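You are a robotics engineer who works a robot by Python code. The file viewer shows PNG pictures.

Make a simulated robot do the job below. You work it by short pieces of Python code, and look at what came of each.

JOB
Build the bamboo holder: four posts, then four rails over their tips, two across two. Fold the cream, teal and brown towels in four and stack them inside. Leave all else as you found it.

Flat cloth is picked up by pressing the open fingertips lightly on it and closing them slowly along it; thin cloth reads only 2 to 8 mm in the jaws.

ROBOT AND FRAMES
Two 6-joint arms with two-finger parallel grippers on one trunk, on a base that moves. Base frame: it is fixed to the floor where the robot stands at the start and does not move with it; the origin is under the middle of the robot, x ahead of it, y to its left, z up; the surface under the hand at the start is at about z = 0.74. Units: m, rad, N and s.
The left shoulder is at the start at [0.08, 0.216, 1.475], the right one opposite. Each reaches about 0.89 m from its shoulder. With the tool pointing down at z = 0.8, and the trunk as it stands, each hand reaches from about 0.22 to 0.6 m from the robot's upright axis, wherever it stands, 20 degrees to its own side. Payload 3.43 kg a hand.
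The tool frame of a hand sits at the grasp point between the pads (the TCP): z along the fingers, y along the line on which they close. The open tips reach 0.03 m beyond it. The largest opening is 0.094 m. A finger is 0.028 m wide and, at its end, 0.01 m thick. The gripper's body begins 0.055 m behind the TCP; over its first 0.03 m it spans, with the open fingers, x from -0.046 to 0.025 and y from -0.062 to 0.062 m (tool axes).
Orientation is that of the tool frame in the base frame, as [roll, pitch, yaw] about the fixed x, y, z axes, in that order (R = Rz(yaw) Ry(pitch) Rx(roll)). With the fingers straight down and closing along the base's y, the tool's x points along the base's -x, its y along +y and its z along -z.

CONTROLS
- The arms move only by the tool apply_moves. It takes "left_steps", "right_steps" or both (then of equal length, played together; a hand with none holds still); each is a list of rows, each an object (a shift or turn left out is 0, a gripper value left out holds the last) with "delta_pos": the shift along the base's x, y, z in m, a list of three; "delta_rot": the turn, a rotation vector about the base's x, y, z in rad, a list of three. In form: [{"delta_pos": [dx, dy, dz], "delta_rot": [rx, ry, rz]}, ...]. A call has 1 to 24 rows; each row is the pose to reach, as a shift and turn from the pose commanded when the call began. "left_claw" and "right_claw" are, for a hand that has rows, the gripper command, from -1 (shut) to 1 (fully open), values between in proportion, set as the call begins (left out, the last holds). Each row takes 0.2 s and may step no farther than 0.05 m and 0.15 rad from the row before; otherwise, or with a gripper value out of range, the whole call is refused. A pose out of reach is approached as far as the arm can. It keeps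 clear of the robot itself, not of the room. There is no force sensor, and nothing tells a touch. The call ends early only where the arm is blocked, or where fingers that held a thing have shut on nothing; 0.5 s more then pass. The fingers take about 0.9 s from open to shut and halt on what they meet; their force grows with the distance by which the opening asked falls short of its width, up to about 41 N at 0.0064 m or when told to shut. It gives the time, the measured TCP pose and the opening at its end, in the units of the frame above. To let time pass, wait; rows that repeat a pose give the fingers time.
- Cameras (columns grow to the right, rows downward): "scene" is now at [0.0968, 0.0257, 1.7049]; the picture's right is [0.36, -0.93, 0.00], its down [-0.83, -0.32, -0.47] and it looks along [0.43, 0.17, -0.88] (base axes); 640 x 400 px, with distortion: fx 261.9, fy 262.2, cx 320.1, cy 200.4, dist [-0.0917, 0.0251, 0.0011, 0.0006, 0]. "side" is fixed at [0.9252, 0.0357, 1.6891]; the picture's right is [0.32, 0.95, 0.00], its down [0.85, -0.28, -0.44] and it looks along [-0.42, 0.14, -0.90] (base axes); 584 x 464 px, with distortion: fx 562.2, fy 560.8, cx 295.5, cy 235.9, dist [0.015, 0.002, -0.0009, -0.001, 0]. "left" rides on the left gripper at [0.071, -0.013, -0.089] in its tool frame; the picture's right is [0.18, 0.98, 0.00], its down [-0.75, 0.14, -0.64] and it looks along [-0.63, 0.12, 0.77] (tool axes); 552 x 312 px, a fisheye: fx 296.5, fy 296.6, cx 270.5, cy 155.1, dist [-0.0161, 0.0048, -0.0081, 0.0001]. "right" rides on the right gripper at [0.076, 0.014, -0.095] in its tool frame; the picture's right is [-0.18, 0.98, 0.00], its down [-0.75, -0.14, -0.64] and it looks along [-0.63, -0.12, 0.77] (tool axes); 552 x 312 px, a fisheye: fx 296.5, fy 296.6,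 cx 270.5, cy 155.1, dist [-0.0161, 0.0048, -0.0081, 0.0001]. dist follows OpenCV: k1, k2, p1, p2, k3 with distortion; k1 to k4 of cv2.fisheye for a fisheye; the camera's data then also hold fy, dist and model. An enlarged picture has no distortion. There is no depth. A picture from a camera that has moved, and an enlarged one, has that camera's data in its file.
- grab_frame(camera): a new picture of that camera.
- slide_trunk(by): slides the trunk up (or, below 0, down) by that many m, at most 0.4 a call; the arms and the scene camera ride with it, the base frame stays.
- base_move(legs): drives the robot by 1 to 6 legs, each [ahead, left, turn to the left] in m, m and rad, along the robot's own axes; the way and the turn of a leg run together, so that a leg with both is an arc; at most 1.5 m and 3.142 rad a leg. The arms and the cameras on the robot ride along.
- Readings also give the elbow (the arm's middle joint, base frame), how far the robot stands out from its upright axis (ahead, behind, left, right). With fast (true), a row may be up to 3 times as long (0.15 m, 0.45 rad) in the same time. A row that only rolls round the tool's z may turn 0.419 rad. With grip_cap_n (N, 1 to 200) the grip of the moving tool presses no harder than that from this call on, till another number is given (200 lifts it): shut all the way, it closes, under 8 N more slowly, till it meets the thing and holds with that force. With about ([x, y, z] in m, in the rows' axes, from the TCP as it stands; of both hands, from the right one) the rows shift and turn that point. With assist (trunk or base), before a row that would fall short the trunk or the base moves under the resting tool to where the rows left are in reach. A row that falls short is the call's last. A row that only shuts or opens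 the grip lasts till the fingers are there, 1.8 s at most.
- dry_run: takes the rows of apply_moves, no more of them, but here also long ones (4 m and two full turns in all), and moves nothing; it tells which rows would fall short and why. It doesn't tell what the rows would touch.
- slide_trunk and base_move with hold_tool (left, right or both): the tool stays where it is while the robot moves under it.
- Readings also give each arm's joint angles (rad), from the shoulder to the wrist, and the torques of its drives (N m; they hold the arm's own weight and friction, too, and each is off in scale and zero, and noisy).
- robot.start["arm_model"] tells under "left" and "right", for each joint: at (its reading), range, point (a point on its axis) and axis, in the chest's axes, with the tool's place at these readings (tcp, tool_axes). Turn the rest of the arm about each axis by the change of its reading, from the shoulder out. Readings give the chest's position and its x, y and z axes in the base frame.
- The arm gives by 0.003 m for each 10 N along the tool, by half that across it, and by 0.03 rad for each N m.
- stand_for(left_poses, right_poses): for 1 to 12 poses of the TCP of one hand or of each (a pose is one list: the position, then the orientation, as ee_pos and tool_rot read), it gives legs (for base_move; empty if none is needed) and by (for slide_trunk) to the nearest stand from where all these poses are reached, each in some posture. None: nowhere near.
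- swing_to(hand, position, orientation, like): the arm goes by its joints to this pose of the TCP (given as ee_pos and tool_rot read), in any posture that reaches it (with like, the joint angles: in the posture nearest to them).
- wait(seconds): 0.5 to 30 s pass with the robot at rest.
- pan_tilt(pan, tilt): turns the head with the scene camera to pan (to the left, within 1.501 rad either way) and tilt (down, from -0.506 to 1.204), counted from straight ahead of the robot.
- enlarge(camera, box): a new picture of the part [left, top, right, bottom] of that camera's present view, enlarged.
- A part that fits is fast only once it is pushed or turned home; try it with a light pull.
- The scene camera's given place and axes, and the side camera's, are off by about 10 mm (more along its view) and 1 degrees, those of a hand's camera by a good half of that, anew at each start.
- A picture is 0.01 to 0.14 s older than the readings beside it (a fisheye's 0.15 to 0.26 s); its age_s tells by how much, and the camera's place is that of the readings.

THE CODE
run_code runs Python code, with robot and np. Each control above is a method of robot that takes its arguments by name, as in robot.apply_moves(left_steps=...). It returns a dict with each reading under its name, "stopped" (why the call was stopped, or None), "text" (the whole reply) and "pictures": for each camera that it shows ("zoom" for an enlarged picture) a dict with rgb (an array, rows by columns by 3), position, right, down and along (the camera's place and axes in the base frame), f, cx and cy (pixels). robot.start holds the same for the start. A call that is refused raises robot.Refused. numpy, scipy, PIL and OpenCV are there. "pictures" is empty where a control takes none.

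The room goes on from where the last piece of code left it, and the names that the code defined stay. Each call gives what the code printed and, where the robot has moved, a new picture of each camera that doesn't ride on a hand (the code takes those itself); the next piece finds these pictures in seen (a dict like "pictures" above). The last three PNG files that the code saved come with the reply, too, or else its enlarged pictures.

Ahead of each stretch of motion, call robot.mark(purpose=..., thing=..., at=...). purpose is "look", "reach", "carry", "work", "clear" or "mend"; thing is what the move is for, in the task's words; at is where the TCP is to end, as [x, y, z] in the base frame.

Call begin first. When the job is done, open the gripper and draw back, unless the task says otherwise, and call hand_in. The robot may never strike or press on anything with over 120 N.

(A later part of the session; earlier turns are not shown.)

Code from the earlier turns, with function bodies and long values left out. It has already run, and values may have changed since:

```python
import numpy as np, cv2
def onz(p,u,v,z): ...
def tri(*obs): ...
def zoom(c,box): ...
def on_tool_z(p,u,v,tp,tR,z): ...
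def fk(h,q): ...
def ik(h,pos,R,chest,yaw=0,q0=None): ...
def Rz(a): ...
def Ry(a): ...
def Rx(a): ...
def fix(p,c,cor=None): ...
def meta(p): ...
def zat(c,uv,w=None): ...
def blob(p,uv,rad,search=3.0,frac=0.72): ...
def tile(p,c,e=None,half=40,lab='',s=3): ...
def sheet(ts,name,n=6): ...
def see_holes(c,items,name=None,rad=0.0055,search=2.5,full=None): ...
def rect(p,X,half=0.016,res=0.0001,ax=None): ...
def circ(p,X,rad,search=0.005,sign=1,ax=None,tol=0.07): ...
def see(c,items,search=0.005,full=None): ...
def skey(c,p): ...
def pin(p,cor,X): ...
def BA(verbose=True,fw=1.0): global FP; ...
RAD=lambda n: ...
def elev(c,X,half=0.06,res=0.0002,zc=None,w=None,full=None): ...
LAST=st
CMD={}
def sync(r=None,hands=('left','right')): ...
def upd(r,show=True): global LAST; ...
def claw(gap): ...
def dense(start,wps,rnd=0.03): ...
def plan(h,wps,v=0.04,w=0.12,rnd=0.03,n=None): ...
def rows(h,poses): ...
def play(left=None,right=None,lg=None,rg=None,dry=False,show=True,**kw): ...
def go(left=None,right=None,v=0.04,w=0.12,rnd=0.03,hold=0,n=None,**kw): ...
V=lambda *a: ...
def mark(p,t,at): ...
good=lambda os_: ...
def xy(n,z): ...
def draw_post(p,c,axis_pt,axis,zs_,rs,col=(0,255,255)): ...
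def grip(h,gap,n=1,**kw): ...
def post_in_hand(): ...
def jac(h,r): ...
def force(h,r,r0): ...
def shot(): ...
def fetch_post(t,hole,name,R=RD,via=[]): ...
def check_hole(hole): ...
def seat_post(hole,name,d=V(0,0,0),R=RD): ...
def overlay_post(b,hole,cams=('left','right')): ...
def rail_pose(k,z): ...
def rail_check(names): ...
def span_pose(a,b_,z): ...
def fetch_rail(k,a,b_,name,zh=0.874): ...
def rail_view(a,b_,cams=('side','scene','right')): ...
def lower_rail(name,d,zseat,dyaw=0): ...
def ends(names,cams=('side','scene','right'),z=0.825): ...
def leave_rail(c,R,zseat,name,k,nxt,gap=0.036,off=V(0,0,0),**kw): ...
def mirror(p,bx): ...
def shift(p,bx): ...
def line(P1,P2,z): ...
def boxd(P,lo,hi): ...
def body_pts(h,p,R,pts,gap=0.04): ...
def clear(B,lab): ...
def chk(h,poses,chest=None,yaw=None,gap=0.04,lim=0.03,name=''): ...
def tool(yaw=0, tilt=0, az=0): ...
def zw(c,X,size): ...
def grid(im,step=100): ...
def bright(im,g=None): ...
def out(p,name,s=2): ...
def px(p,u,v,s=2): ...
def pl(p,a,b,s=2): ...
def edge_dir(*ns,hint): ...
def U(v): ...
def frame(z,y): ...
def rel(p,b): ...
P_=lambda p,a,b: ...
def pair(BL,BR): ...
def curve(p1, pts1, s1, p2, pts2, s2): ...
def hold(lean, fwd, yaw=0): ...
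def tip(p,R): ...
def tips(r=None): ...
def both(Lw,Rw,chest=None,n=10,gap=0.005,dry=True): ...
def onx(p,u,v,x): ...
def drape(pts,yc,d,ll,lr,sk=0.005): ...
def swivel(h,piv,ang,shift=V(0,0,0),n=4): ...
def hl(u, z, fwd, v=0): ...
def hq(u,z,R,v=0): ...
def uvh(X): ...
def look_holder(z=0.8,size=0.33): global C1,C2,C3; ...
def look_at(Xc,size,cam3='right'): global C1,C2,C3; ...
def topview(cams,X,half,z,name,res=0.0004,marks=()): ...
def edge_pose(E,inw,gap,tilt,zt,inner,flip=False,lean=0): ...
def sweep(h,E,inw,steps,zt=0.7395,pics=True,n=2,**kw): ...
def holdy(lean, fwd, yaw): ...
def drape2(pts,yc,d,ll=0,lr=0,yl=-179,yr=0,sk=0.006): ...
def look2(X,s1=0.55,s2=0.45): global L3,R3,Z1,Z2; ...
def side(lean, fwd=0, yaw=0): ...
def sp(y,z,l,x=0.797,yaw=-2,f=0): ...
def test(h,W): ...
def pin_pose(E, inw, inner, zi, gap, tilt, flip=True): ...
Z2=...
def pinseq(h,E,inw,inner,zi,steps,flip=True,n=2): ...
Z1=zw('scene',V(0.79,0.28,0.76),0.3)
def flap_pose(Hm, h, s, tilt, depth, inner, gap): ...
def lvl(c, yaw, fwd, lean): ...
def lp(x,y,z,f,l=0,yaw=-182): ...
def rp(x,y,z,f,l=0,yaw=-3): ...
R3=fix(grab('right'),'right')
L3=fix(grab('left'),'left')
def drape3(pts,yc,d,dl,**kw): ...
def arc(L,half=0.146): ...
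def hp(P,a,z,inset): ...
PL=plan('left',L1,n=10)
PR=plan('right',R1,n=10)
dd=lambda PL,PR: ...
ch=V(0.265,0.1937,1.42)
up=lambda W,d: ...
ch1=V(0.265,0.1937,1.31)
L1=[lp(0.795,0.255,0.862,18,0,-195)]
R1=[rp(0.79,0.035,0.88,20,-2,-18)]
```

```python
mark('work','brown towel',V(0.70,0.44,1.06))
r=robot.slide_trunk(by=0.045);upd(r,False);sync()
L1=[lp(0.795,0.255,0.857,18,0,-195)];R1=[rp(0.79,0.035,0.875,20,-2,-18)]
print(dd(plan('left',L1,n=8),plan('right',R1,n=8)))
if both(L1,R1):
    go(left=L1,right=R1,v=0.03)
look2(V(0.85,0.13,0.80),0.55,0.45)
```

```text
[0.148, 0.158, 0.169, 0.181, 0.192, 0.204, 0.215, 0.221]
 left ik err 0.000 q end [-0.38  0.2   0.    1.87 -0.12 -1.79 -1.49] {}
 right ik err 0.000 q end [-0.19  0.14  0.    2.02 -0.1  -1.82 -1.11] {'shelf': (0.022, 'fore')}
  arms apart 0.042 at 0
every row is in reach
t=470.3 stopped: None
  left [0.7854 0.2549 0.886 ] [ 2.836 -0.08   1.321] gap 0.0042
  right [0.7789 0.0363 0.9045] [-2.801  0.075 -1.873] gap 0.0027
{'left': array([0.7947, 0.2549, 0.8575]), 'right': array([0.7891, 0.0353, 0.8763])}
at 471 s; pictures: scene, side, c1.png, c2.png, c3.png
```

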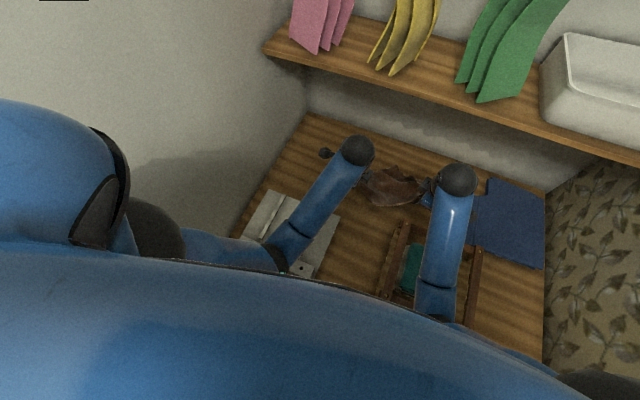

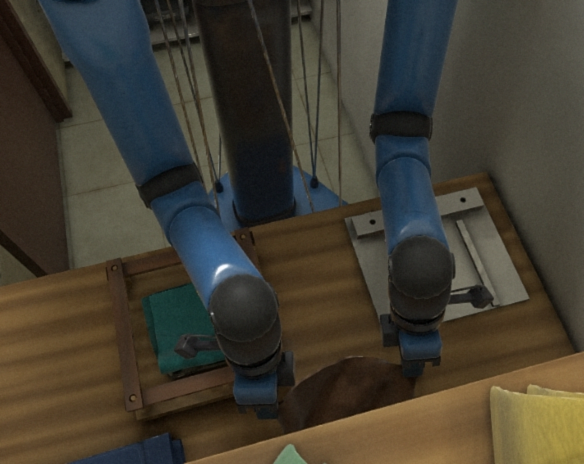

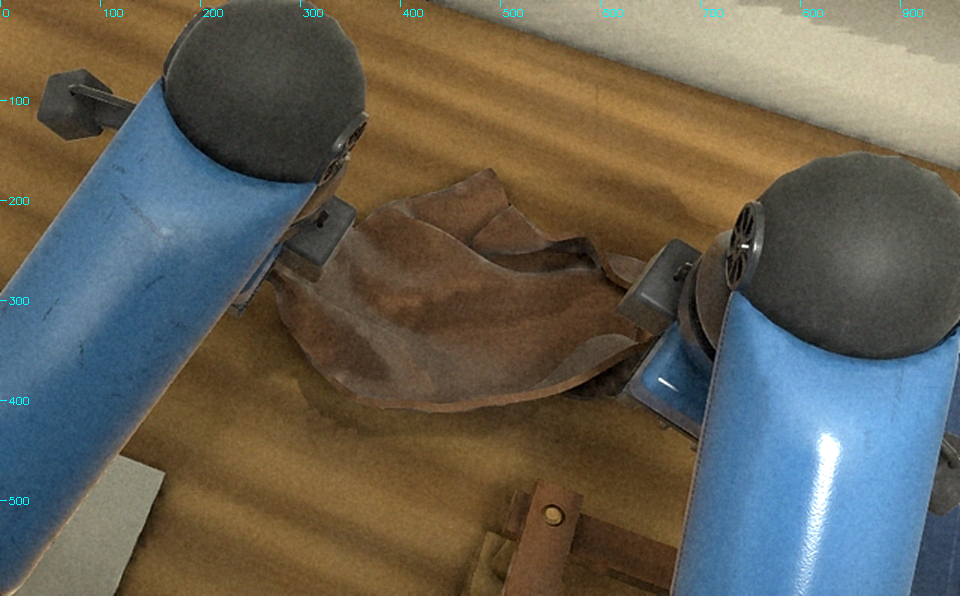

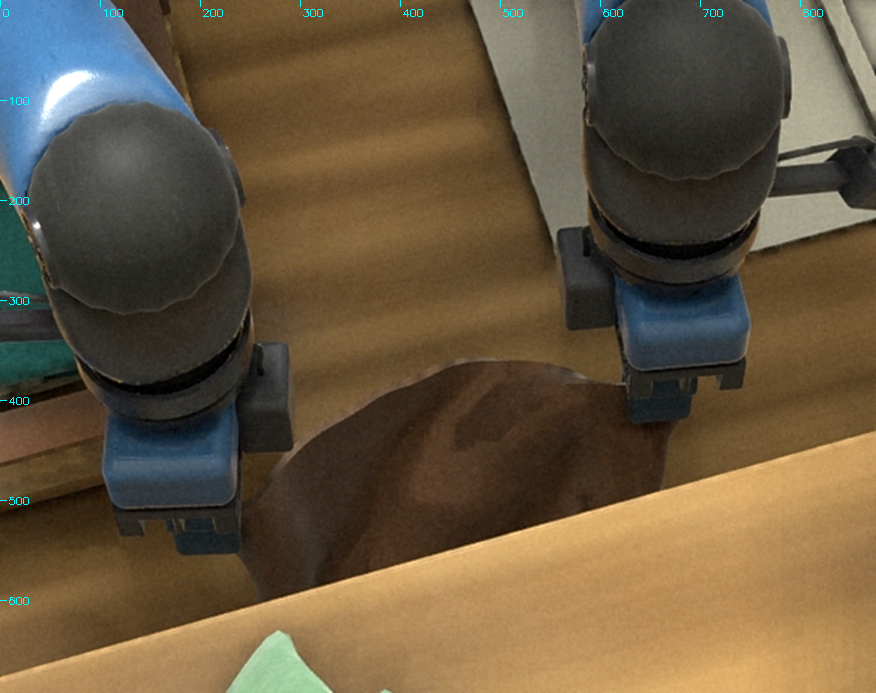

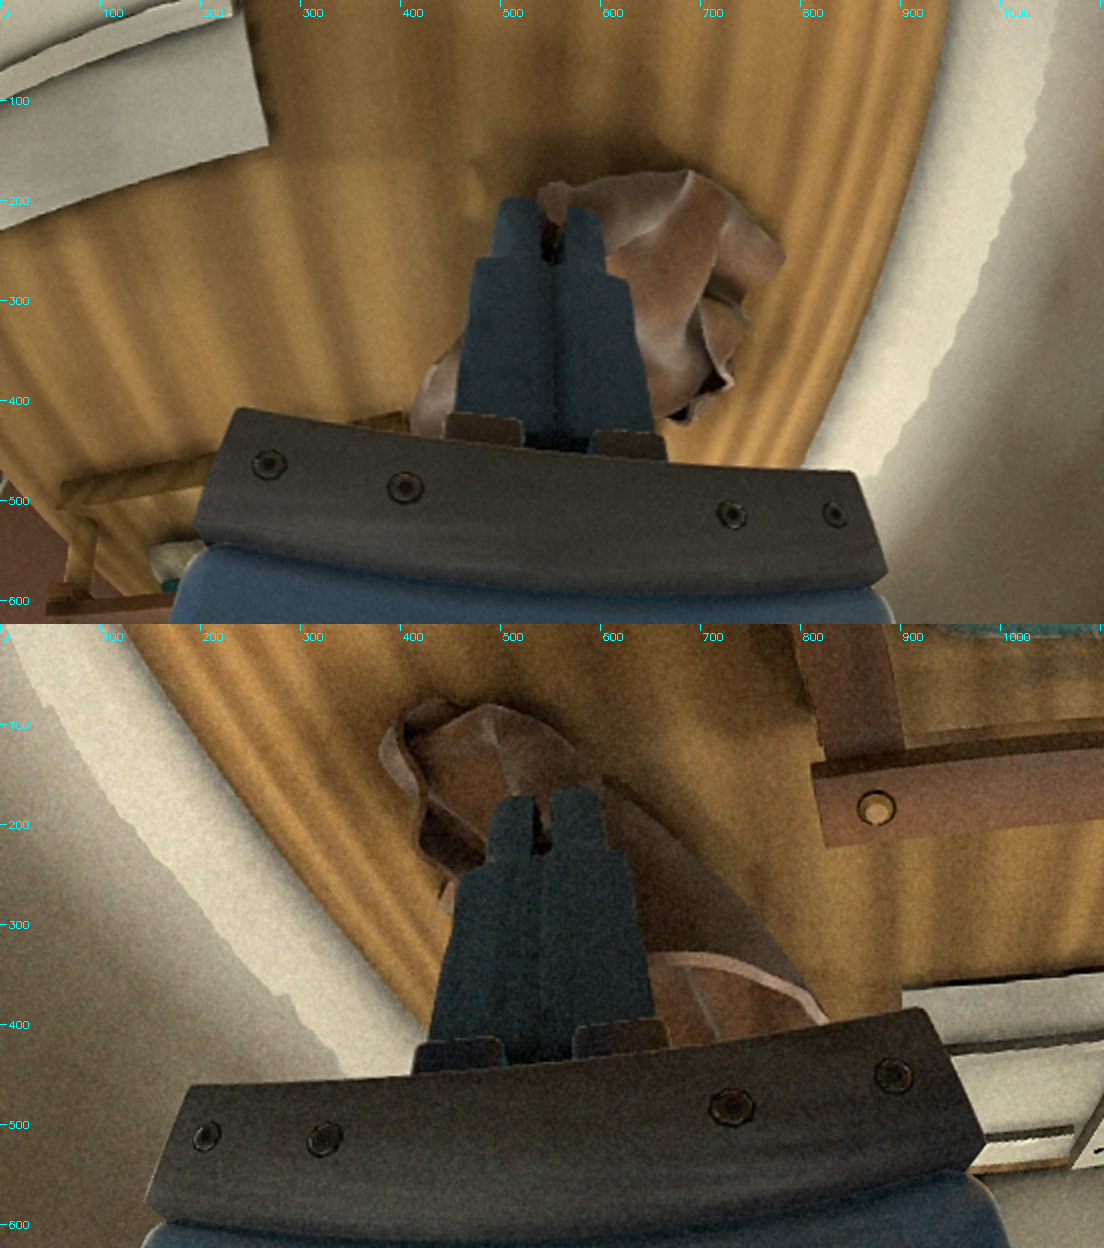

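```python
r=robot.slide_trunk(by=1.42-LAST['chest position'][2]);upd(r,False);sync();print(LAST['chest position'],tips())
La,Ra=drape3([(0.77,1.035,25)],0.25,0.245,0.016,ll=2,lr=-6,yl=-186,yr=-8)
Lb,Rb=drape3([(0.708,1.055,30)],0.312,0.254,0.016,ll=2,lr=-10,yl=-178,yr=-3)
Lw=La+Lb;Rw=Ra+Rb
print(dd(plan('left',Lw,n=12),plan('right',Rw,n=12)))
if both(Lw,Rw):
    go(left=Lw,right=Rw,v=0.026,hold=1)
look2(V(0.72,0.31,0.88),0.6,0.48)
```

```text
[0.2656, 0.1937, 1.4197] {'left': array([0.7947, 0.2552, 0.9714]), 'right': array([0.789 , 0.0356, 0.9904])}
[0.222, 0.225, 0.229, 0.232, 0.235, 0.239, 0.242, 0.246, 0.248, 0.251, 0.253, 0.255]
 left ik err 0.000 q end [ 0.1  -0.13  0.    2.44  0.01 -1.79 -1.61] {'lwall': (0.026, 'cam')}
 right ik err 0.000 q end [-0.8   0.15  0.    2.17 -0.55 -2.   -0.99] {}
  arms apart 0.102 at 9
every row is in reach
t=476.0 stopped: None
  left [0.6986 0.4375 1.0657] [ 2.613 -0.016  1.616] gap 0.0042
  right [0.6875 0.19   1.0814] [-2.606 -0.12  -1.705] gap 0.0027
{'left': array([0.7137, 0.4386, 1.0398]), 'right': array([0.7023, 0.1849, 1.0558])}
at 478 s; pictures: scene, side, c1.png, c2.png, c3.png
```

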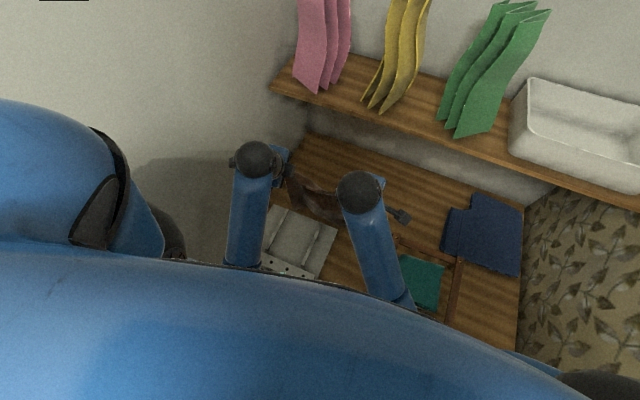

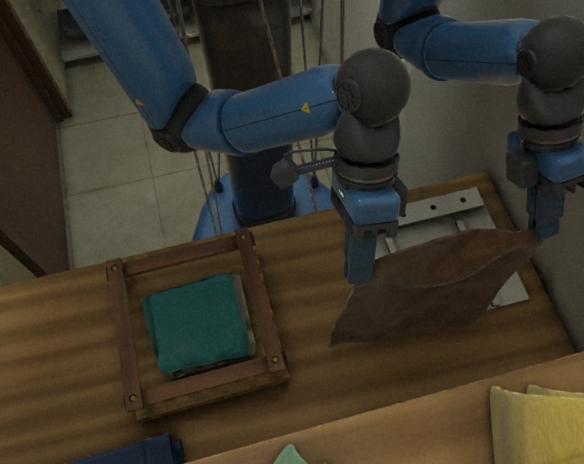

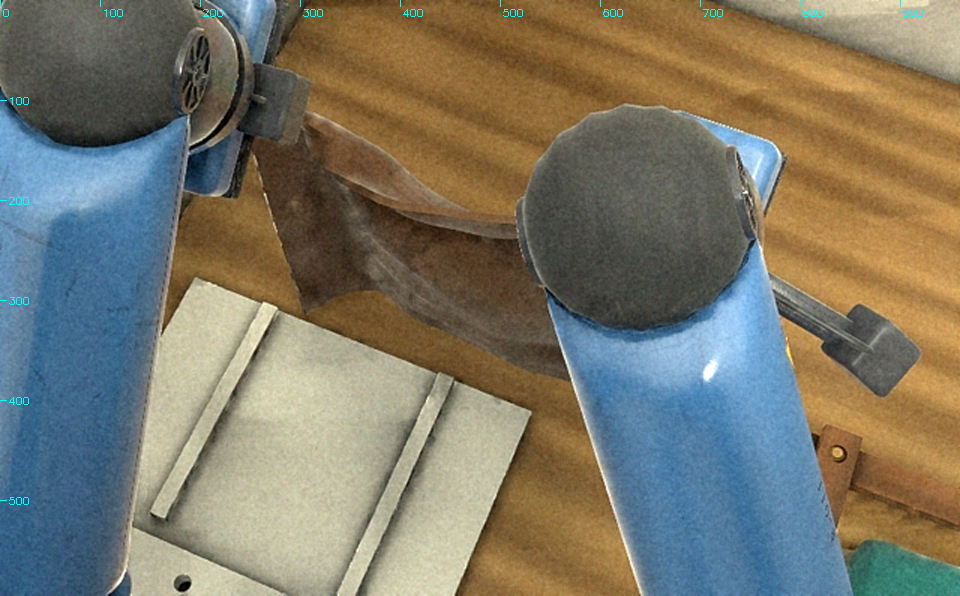

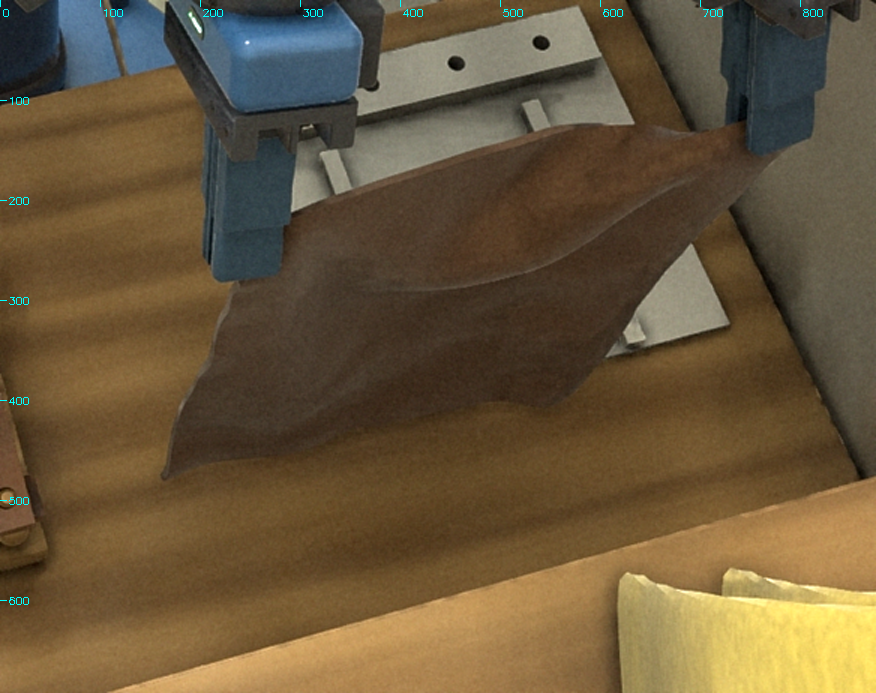

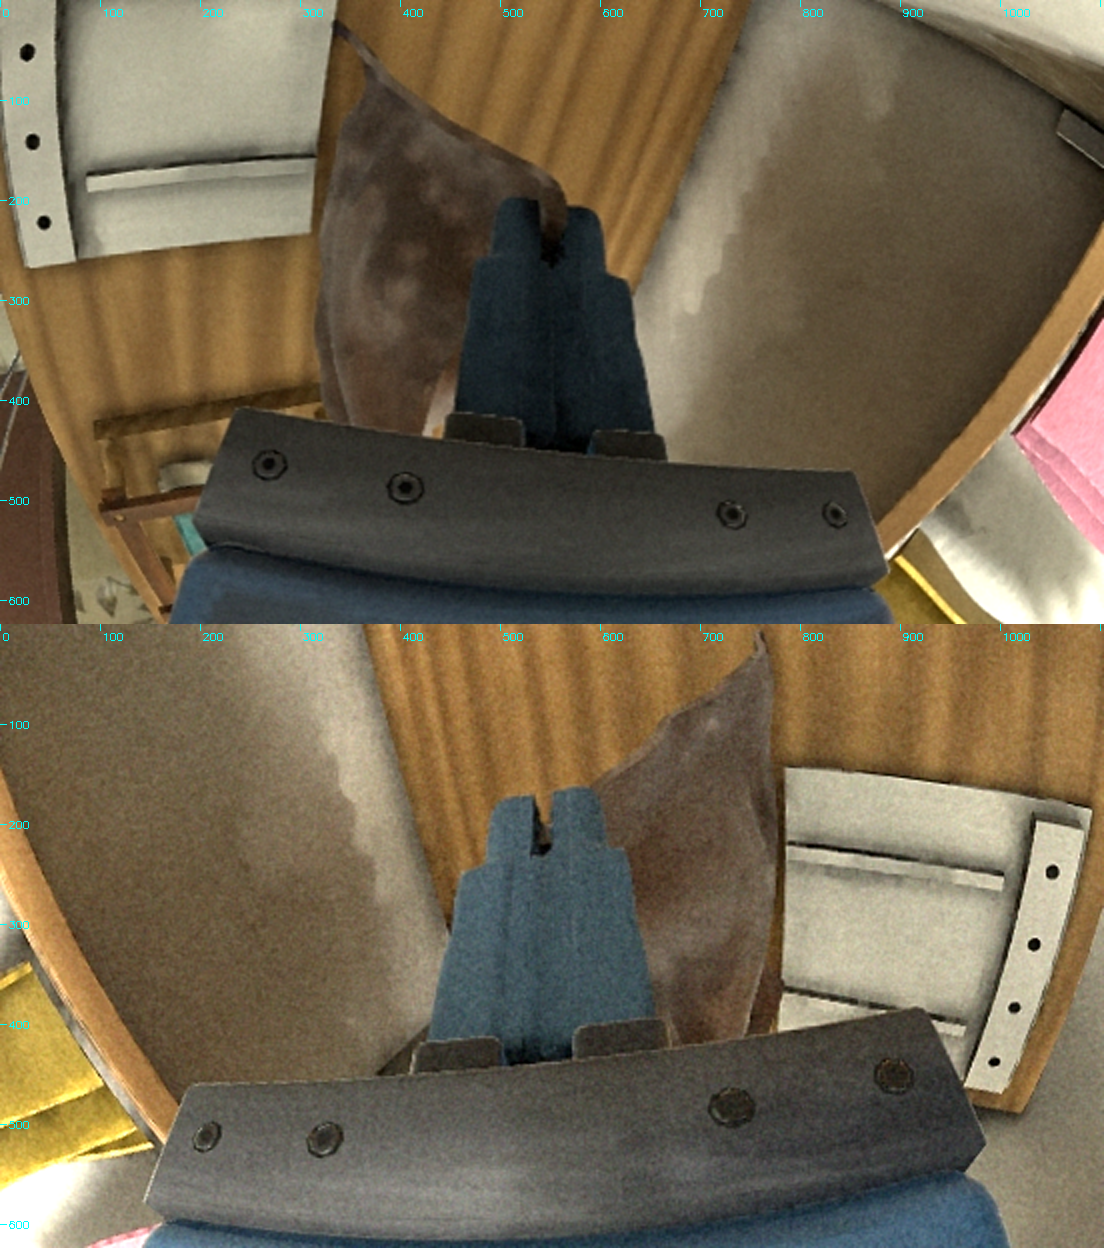

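```python
print('R',tri(px(Z2,165,477,1.5),px(R3,760,8)))
print('S',tri(px(Z1,303,311,1.5),px(L3,335,27)))
T1=zw('scene',V(0.72,0.34,1.0),0.35);out(T1,'c1.png',1.6)
T2=zw('side',V(0.71,0.31,1.02),0.3);out(T2,'c2.png',1.6)
H=curve(Z2,[(745,121),(695,131),(640,126),(580,124),(520,138),(450,162),(370,186)],1.5,Z1,[(303,125),(315,160),(350,183),(400,210),(450,226),(517,238),(600,255)],1.5)
print(np.cumsum(np.linalg.norm(np.diff(H,axis=0),axis=1)).round(4),np.linalg.norm(H[0]-H[-1]))
```

```text
R (array([0.7135, 0.1622, 0.7665]), [0.0013, 0.0013])
S (array([0.7145, 0.4377, 0.782 ]), [0.001, 0.001])
   (745, 121) [0.7078 0.4169 1.0535] [0.0069, 0.0069] [303. 125.]
   (695, 131) [0.7025 0.4073 1.0428] [0.0, 0.0] [308. 140.]
   (640, 126) [0.6908 0.3873 1.0383] [0.0, 0.0] [336. 174.]
   (580, 124) [0.6825 0.3604 1.0419] [0.0003, 0.0003] [377. 198.]
   (520, 138) [0.6801 0.3317 1.0412] [0.0002, 0.0002] [428. 219.]
   (450, 162) [0.6821 0.2952 1.0443] [0.0001, 0.0001] [497. 234.]
   (370, 186) [0.6839 0.2545 1.0505] [0.0002, 0.0002] [575. 250.]
[0.0154 0.039  0.0674 0.0961 0.1328 0.1741] 0.16421941104813334
at 479 s; pictures: c1.png, c2.png
```

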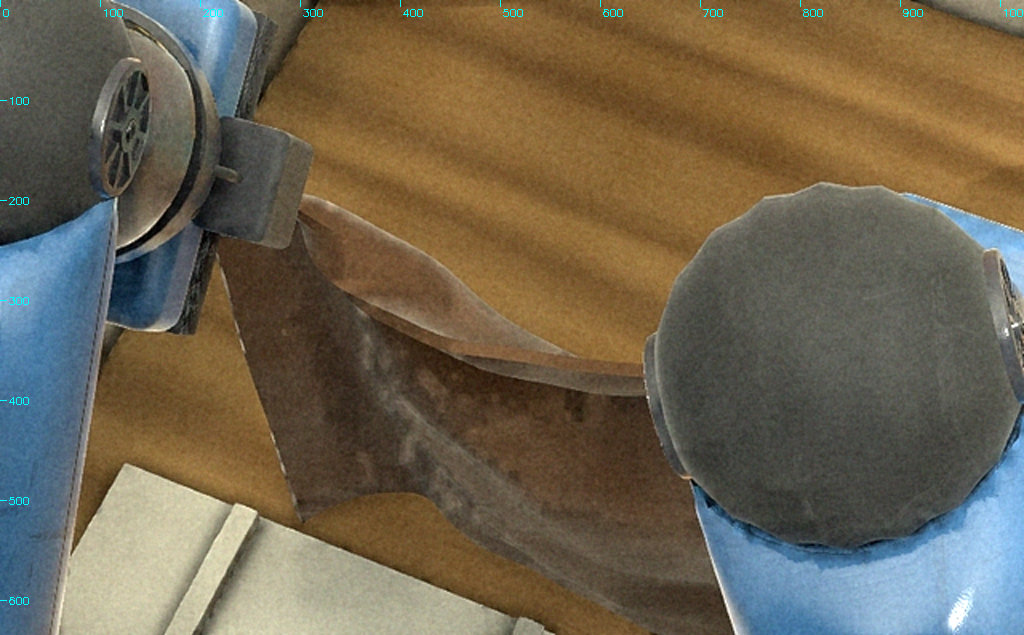

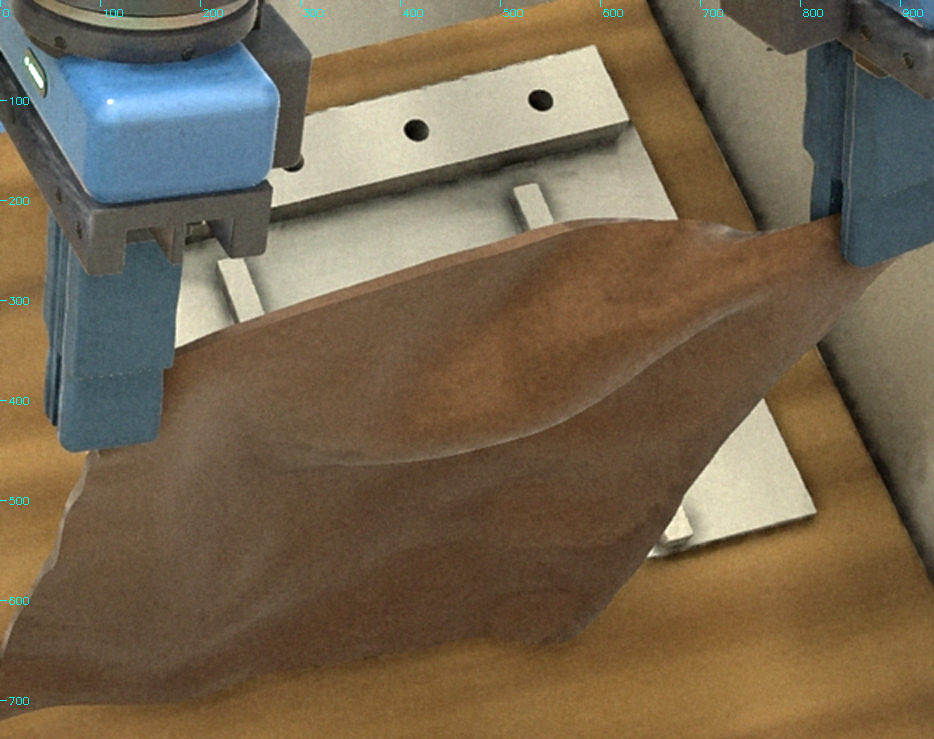

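```python
Lw,Rw=drape3([(0.704,1.05,30),(0.705,1.033,29),(0.775,1.022,23)],0.312,0.263,0.031,ll=2,lr=-10,yl=-178,yr=-3)
if both(Lw,Rw):
    mark('work','brown towel',Lw[-1][0])
    go(left=Lw,right=Rw,v=0.014,rnd=0.01)
look2(V(0.75,0.31,0.86),0.58,0.48)
```

```text
left ik err 0.000 q end [ 0.08  0.06  0.    2.1  -0.   -1.76 -1.61] {'lwall': (0.017, 'cam')}
 right ik err 0.000 q end [-0.64  0.27  0.    1.91 -0.4  -1.93 -1.05] {}
  arms apart 0.106 at 0
every row is in reach
t=481.1 stopped: None
  left [0.7685 0.4424 1.0192] [ 2.735 -0.017  1.613] gap 0.0042
  right [0.7577 0.1857 1.0499] [-2.721 -0.14  -1.693] gap 0.0027
{'left': array([0.7803, 0.4434, 0.9916]), 'right': array([0.7694, 0.1804, 1.0228])}
at 483 s; pictures: scene, side, c1.png, c2.png, c3.png
```

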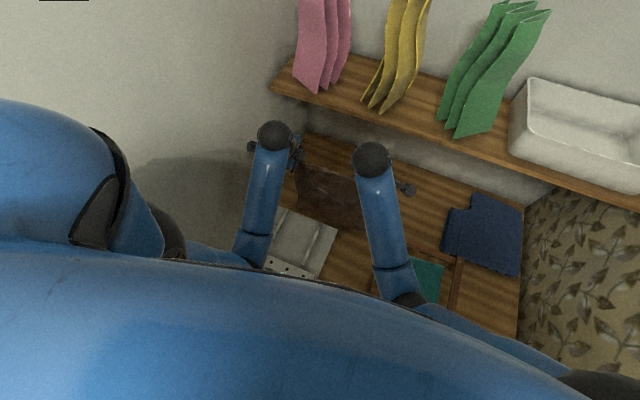

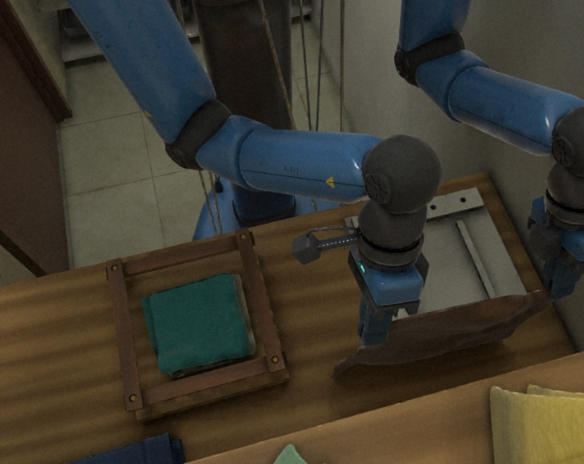

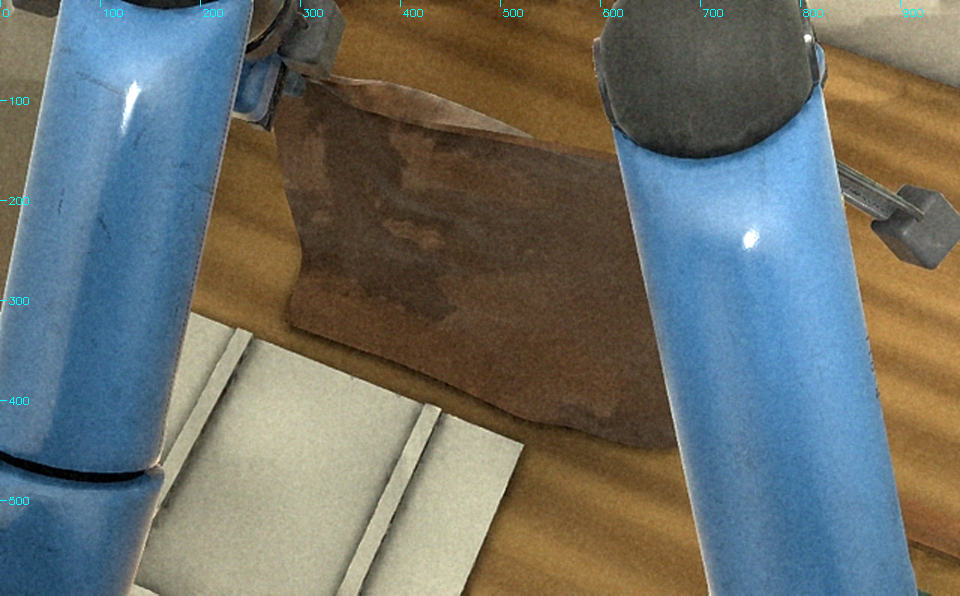

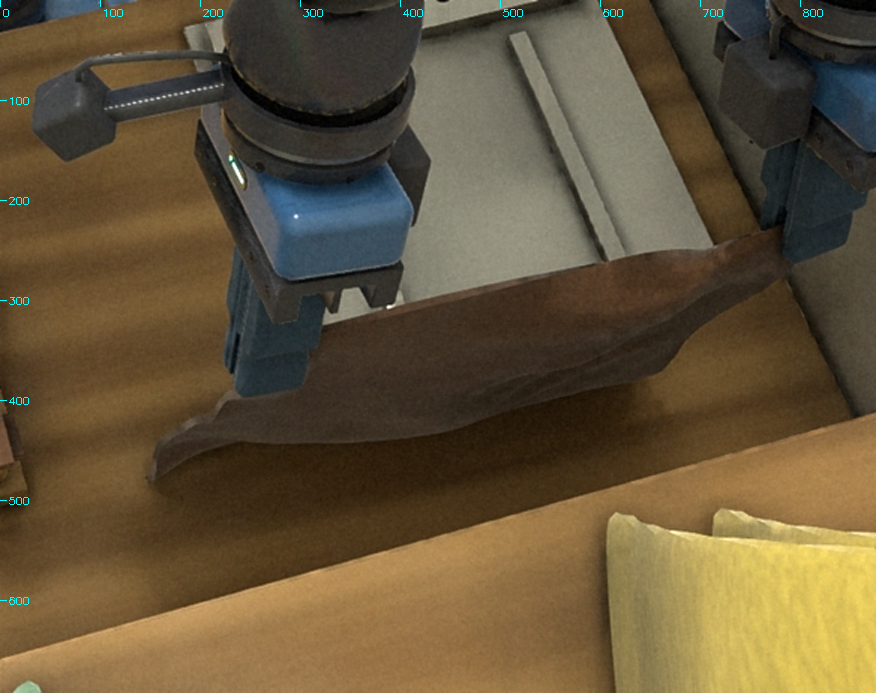

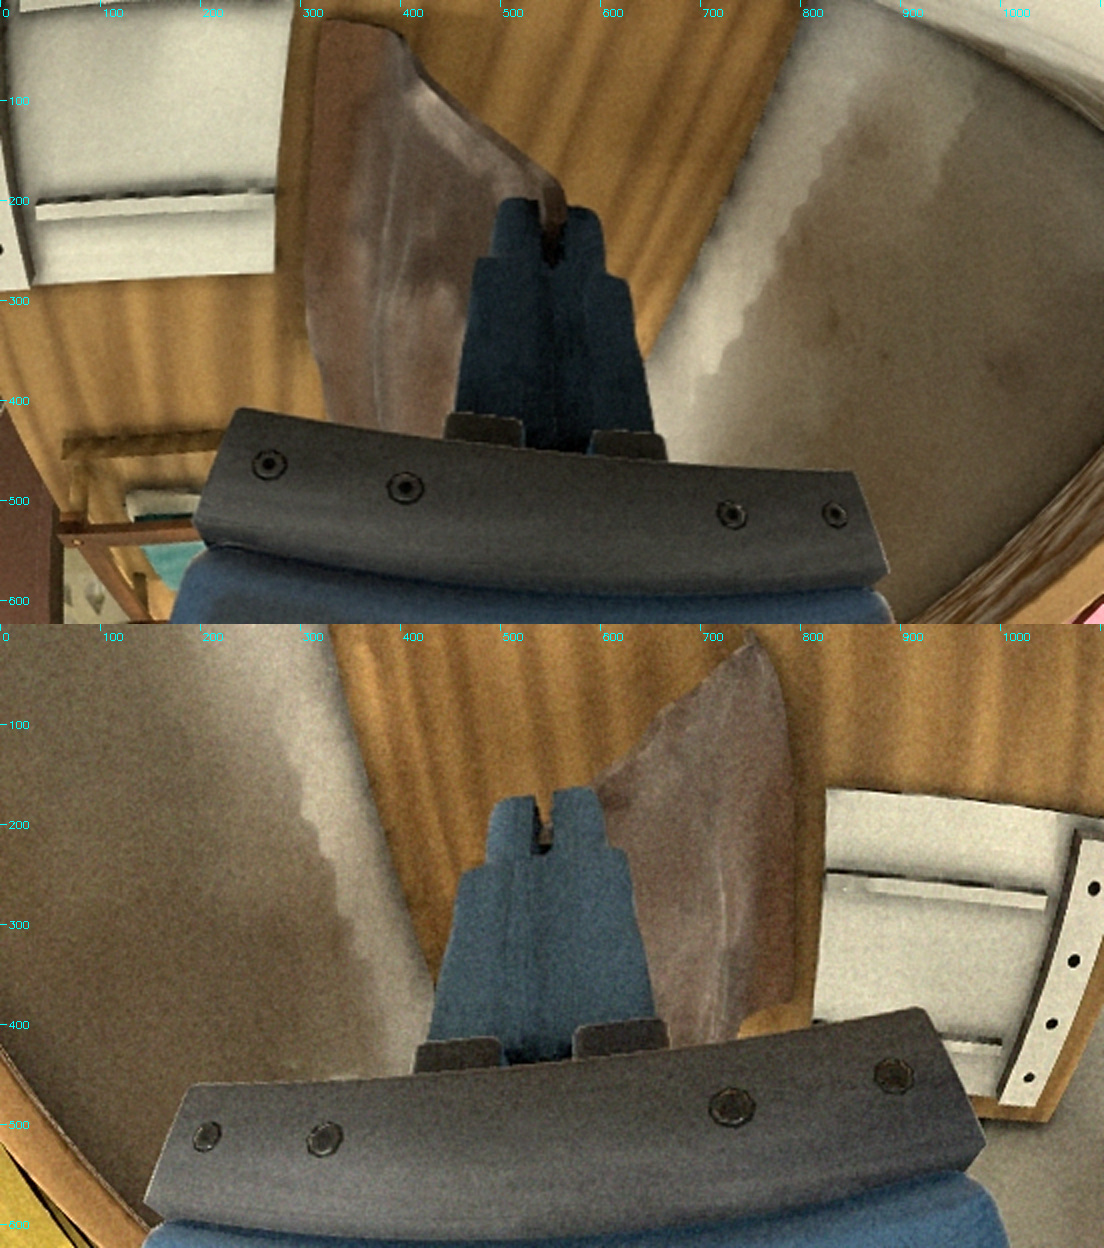

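```python
print('R',tri(px(Z2,150,484,1.5),px(R3,752,10)))
print('S',tri(px(Z1,290,325,1.5),px(L3,320,19)))
for uv in ((400,368),(500,410),(570,427),(640,448),(675,448)): print(onz(*px(Z1,*uv,1.5),0.745))
Zr=fix(zoom('right',[310,0,430,120]),'right');out(Zr,'c3.png',1.6)
T2=zw('side',V(0.76,0.18,0.77),0.14);out(T2,'c2.png',1.5)
```

```text
R (array([0.7496, 0.1537, 0.7581]), [0.0003, 0.0003])
S (array([0.7416, 0.4459, 0.7408]), [0.0025, 0.0025])
[0.7374 0.3605 0.745 ]
[0.7313 0.2863 0.745 ]
[0.7356 0.2382 0.745 ]
[0.7371 0.1898 0.745 ]
[0.7451 0.1678 0.745 ]
at 483 s; pictures: c3.png, c2.png
```

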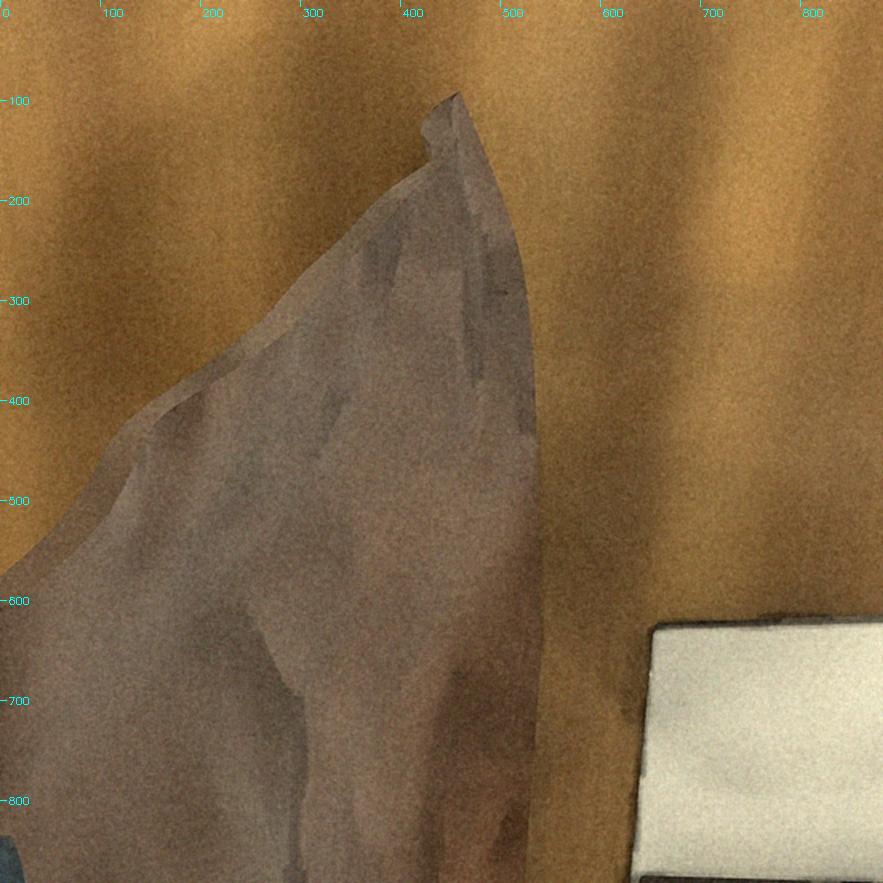

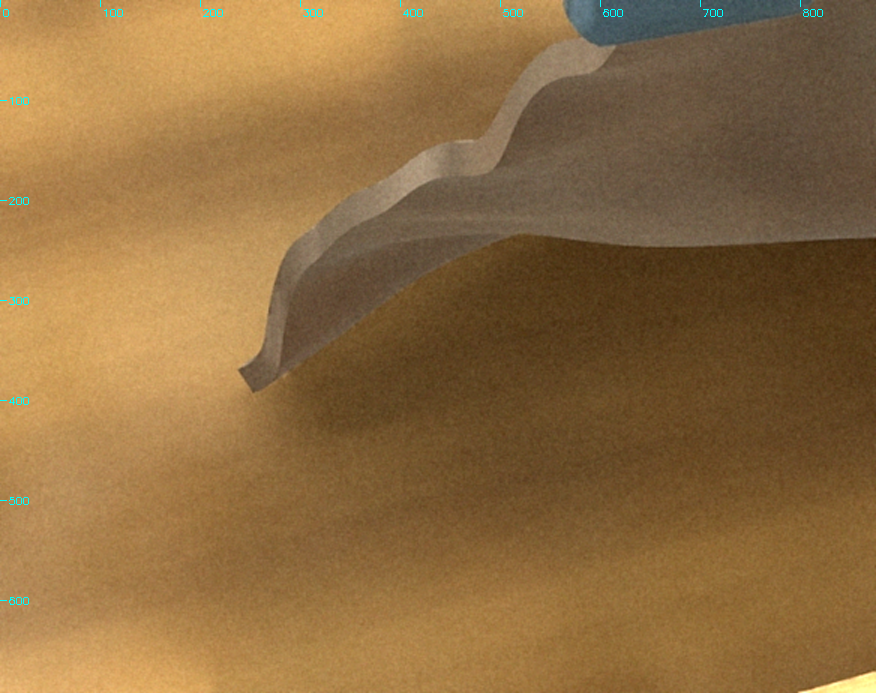

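```python
print('R',tri(px(T2,240,372,1.5),px(Zr,457,95,1.6)),tri(px(T2,254,391,1.5),px(Zr,425,122,1.6)))
T1=zw('scene',V(0.76,0.42,0.86),0.32);out(T1,'c1.png',1.6)
Zl=fix(zoom('left',[145,0,305,160]),'left');out(Zl,'c3.png',1.6)
SL=curve(L3,[(318,20),(360,21),(398,30),(412,55),(430,80),(480,125),(530,165),(560,185)],2,Z1,[(290,325),(290,297),(300,268),(301,250),(290,205),(280,160),(274,125),(272,95)],1.5)
T=tips();P_=np.vstack([SL,T['left']+V(0,0.014,0)]);print(np.cumsum(np.linalg.norm(np.diff(P_,axis=0),axis=1)).round(4))
```

```text
R (array([0.7493, 0.1511, 0.7509]), [0.0003, 0.0003]) (array([0.7541, 0.1527, 0.7573]), [0.001, 0.001])
   (318, 20) [0.7405 0.4455 0.7429] [0.0028, 0.0028] [290. 325.]
   (360, 21) [0.7625 0.4495 0.7555] [0.0001, 0.0001] [292. 291.]
   (398, 30) [0.7818 0.4493 0.7756] [0.0, 0.0] [301. 254.]
   (412, 55) [0.7783 0.4493 0.8301] [0.0, 0.0] [293. 219.]
   (430, 80) [0.7765 0.4506 0.8745] [0.0001, 0.0001] [286. 185.]
   (480, 125) [0.7791 0.4538 0.9324] [0.0, 0.0] [275. 130.]
   (530, 165) [0.7836 0.4542 0.9634] [0.0011, 0.0011] [272.  95.]
   (560, 185) [0.785  0.4527 0.9707] [0.0061, 0.0061] [272.  95.]
[0.0257 0.0535 0.1081 0.1526 0.2107 0.242  0.2496 0.2715]
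at 483 s; pictures: c1.png, c3.png
```

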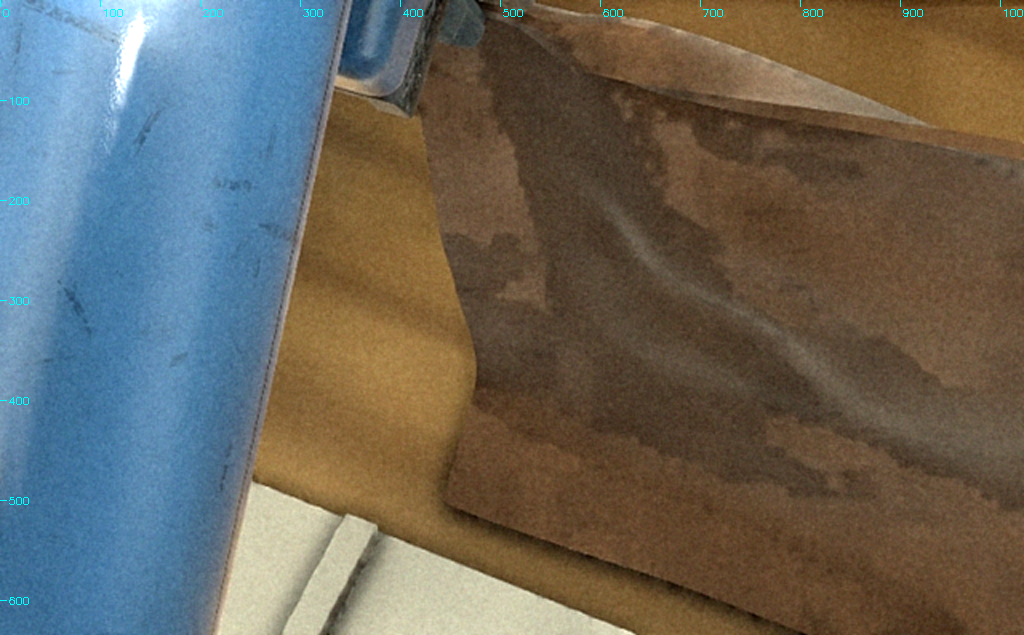

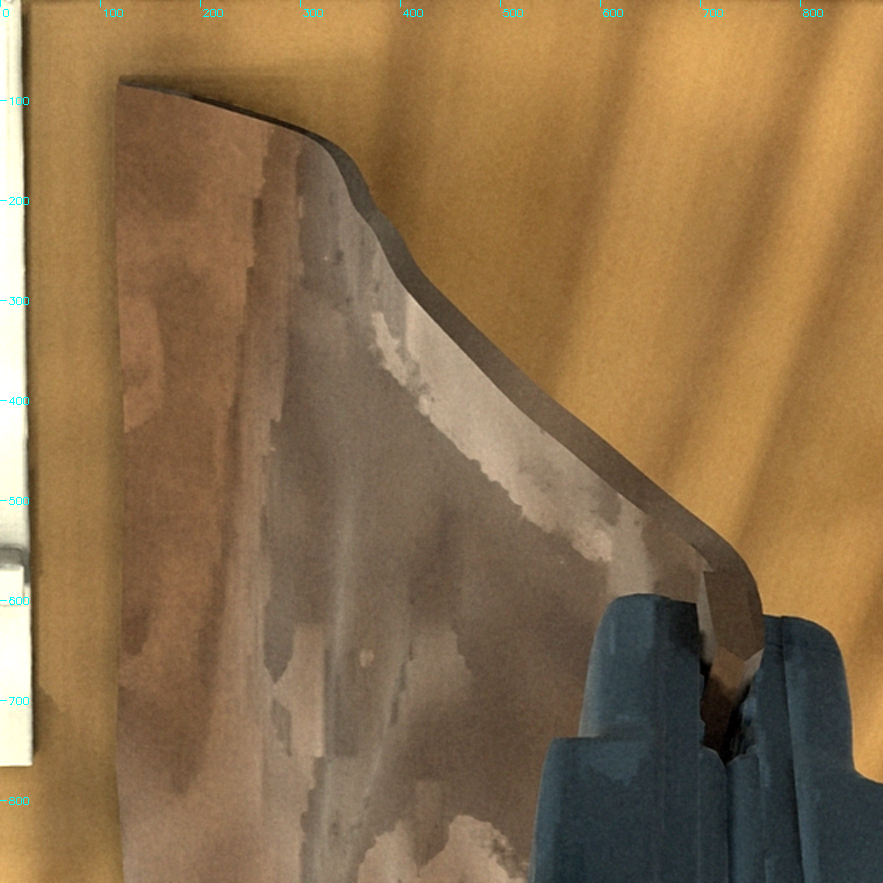

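```python
Lw=[lp(0.790,0.4455,0.998,24,2,-178),lp(0.803,0.4455,0.995,25,2,-178)]
Rw=[rp(0.786,0.1825,1.008,25,-10),rp(0.799,0.1825,0.997,26,-10)]
if both(Lw,Rw):
    go(left=Lw,right=Rw,v=0.012,rnd=0.01)
look2(V(0.76,0.31,0.84),0.58,0.48)
```

```text
left ik err 0.000 q end [ 0.09  0.1   0.    2.06 -0.   -1.72 -1.61] {'lwall': (0.014, 'cam')}
 right ik err 0.000 q end [-0.61  0.28  0.    1.8  -0.41 -1.78 -1.02] {}
  arms apart 0.11 at 8
every row is in reach
t=484.8 stopped: None
  left [0.79   0.4445 1.023 ] [ 2.705 -0.019  1.614] gap 0.0042
  right [0.7864 0.1877 1.0246] [-2.677 -0.136 -1.698] gap 0.0027
{'left': array([0.8027, 0.4456, 0.9958]), 'right': array([0.7993, 0.1824, 0.998 ])}
at 485 s; pictures: scene, side, c1.png, c2.png, c3.png
```

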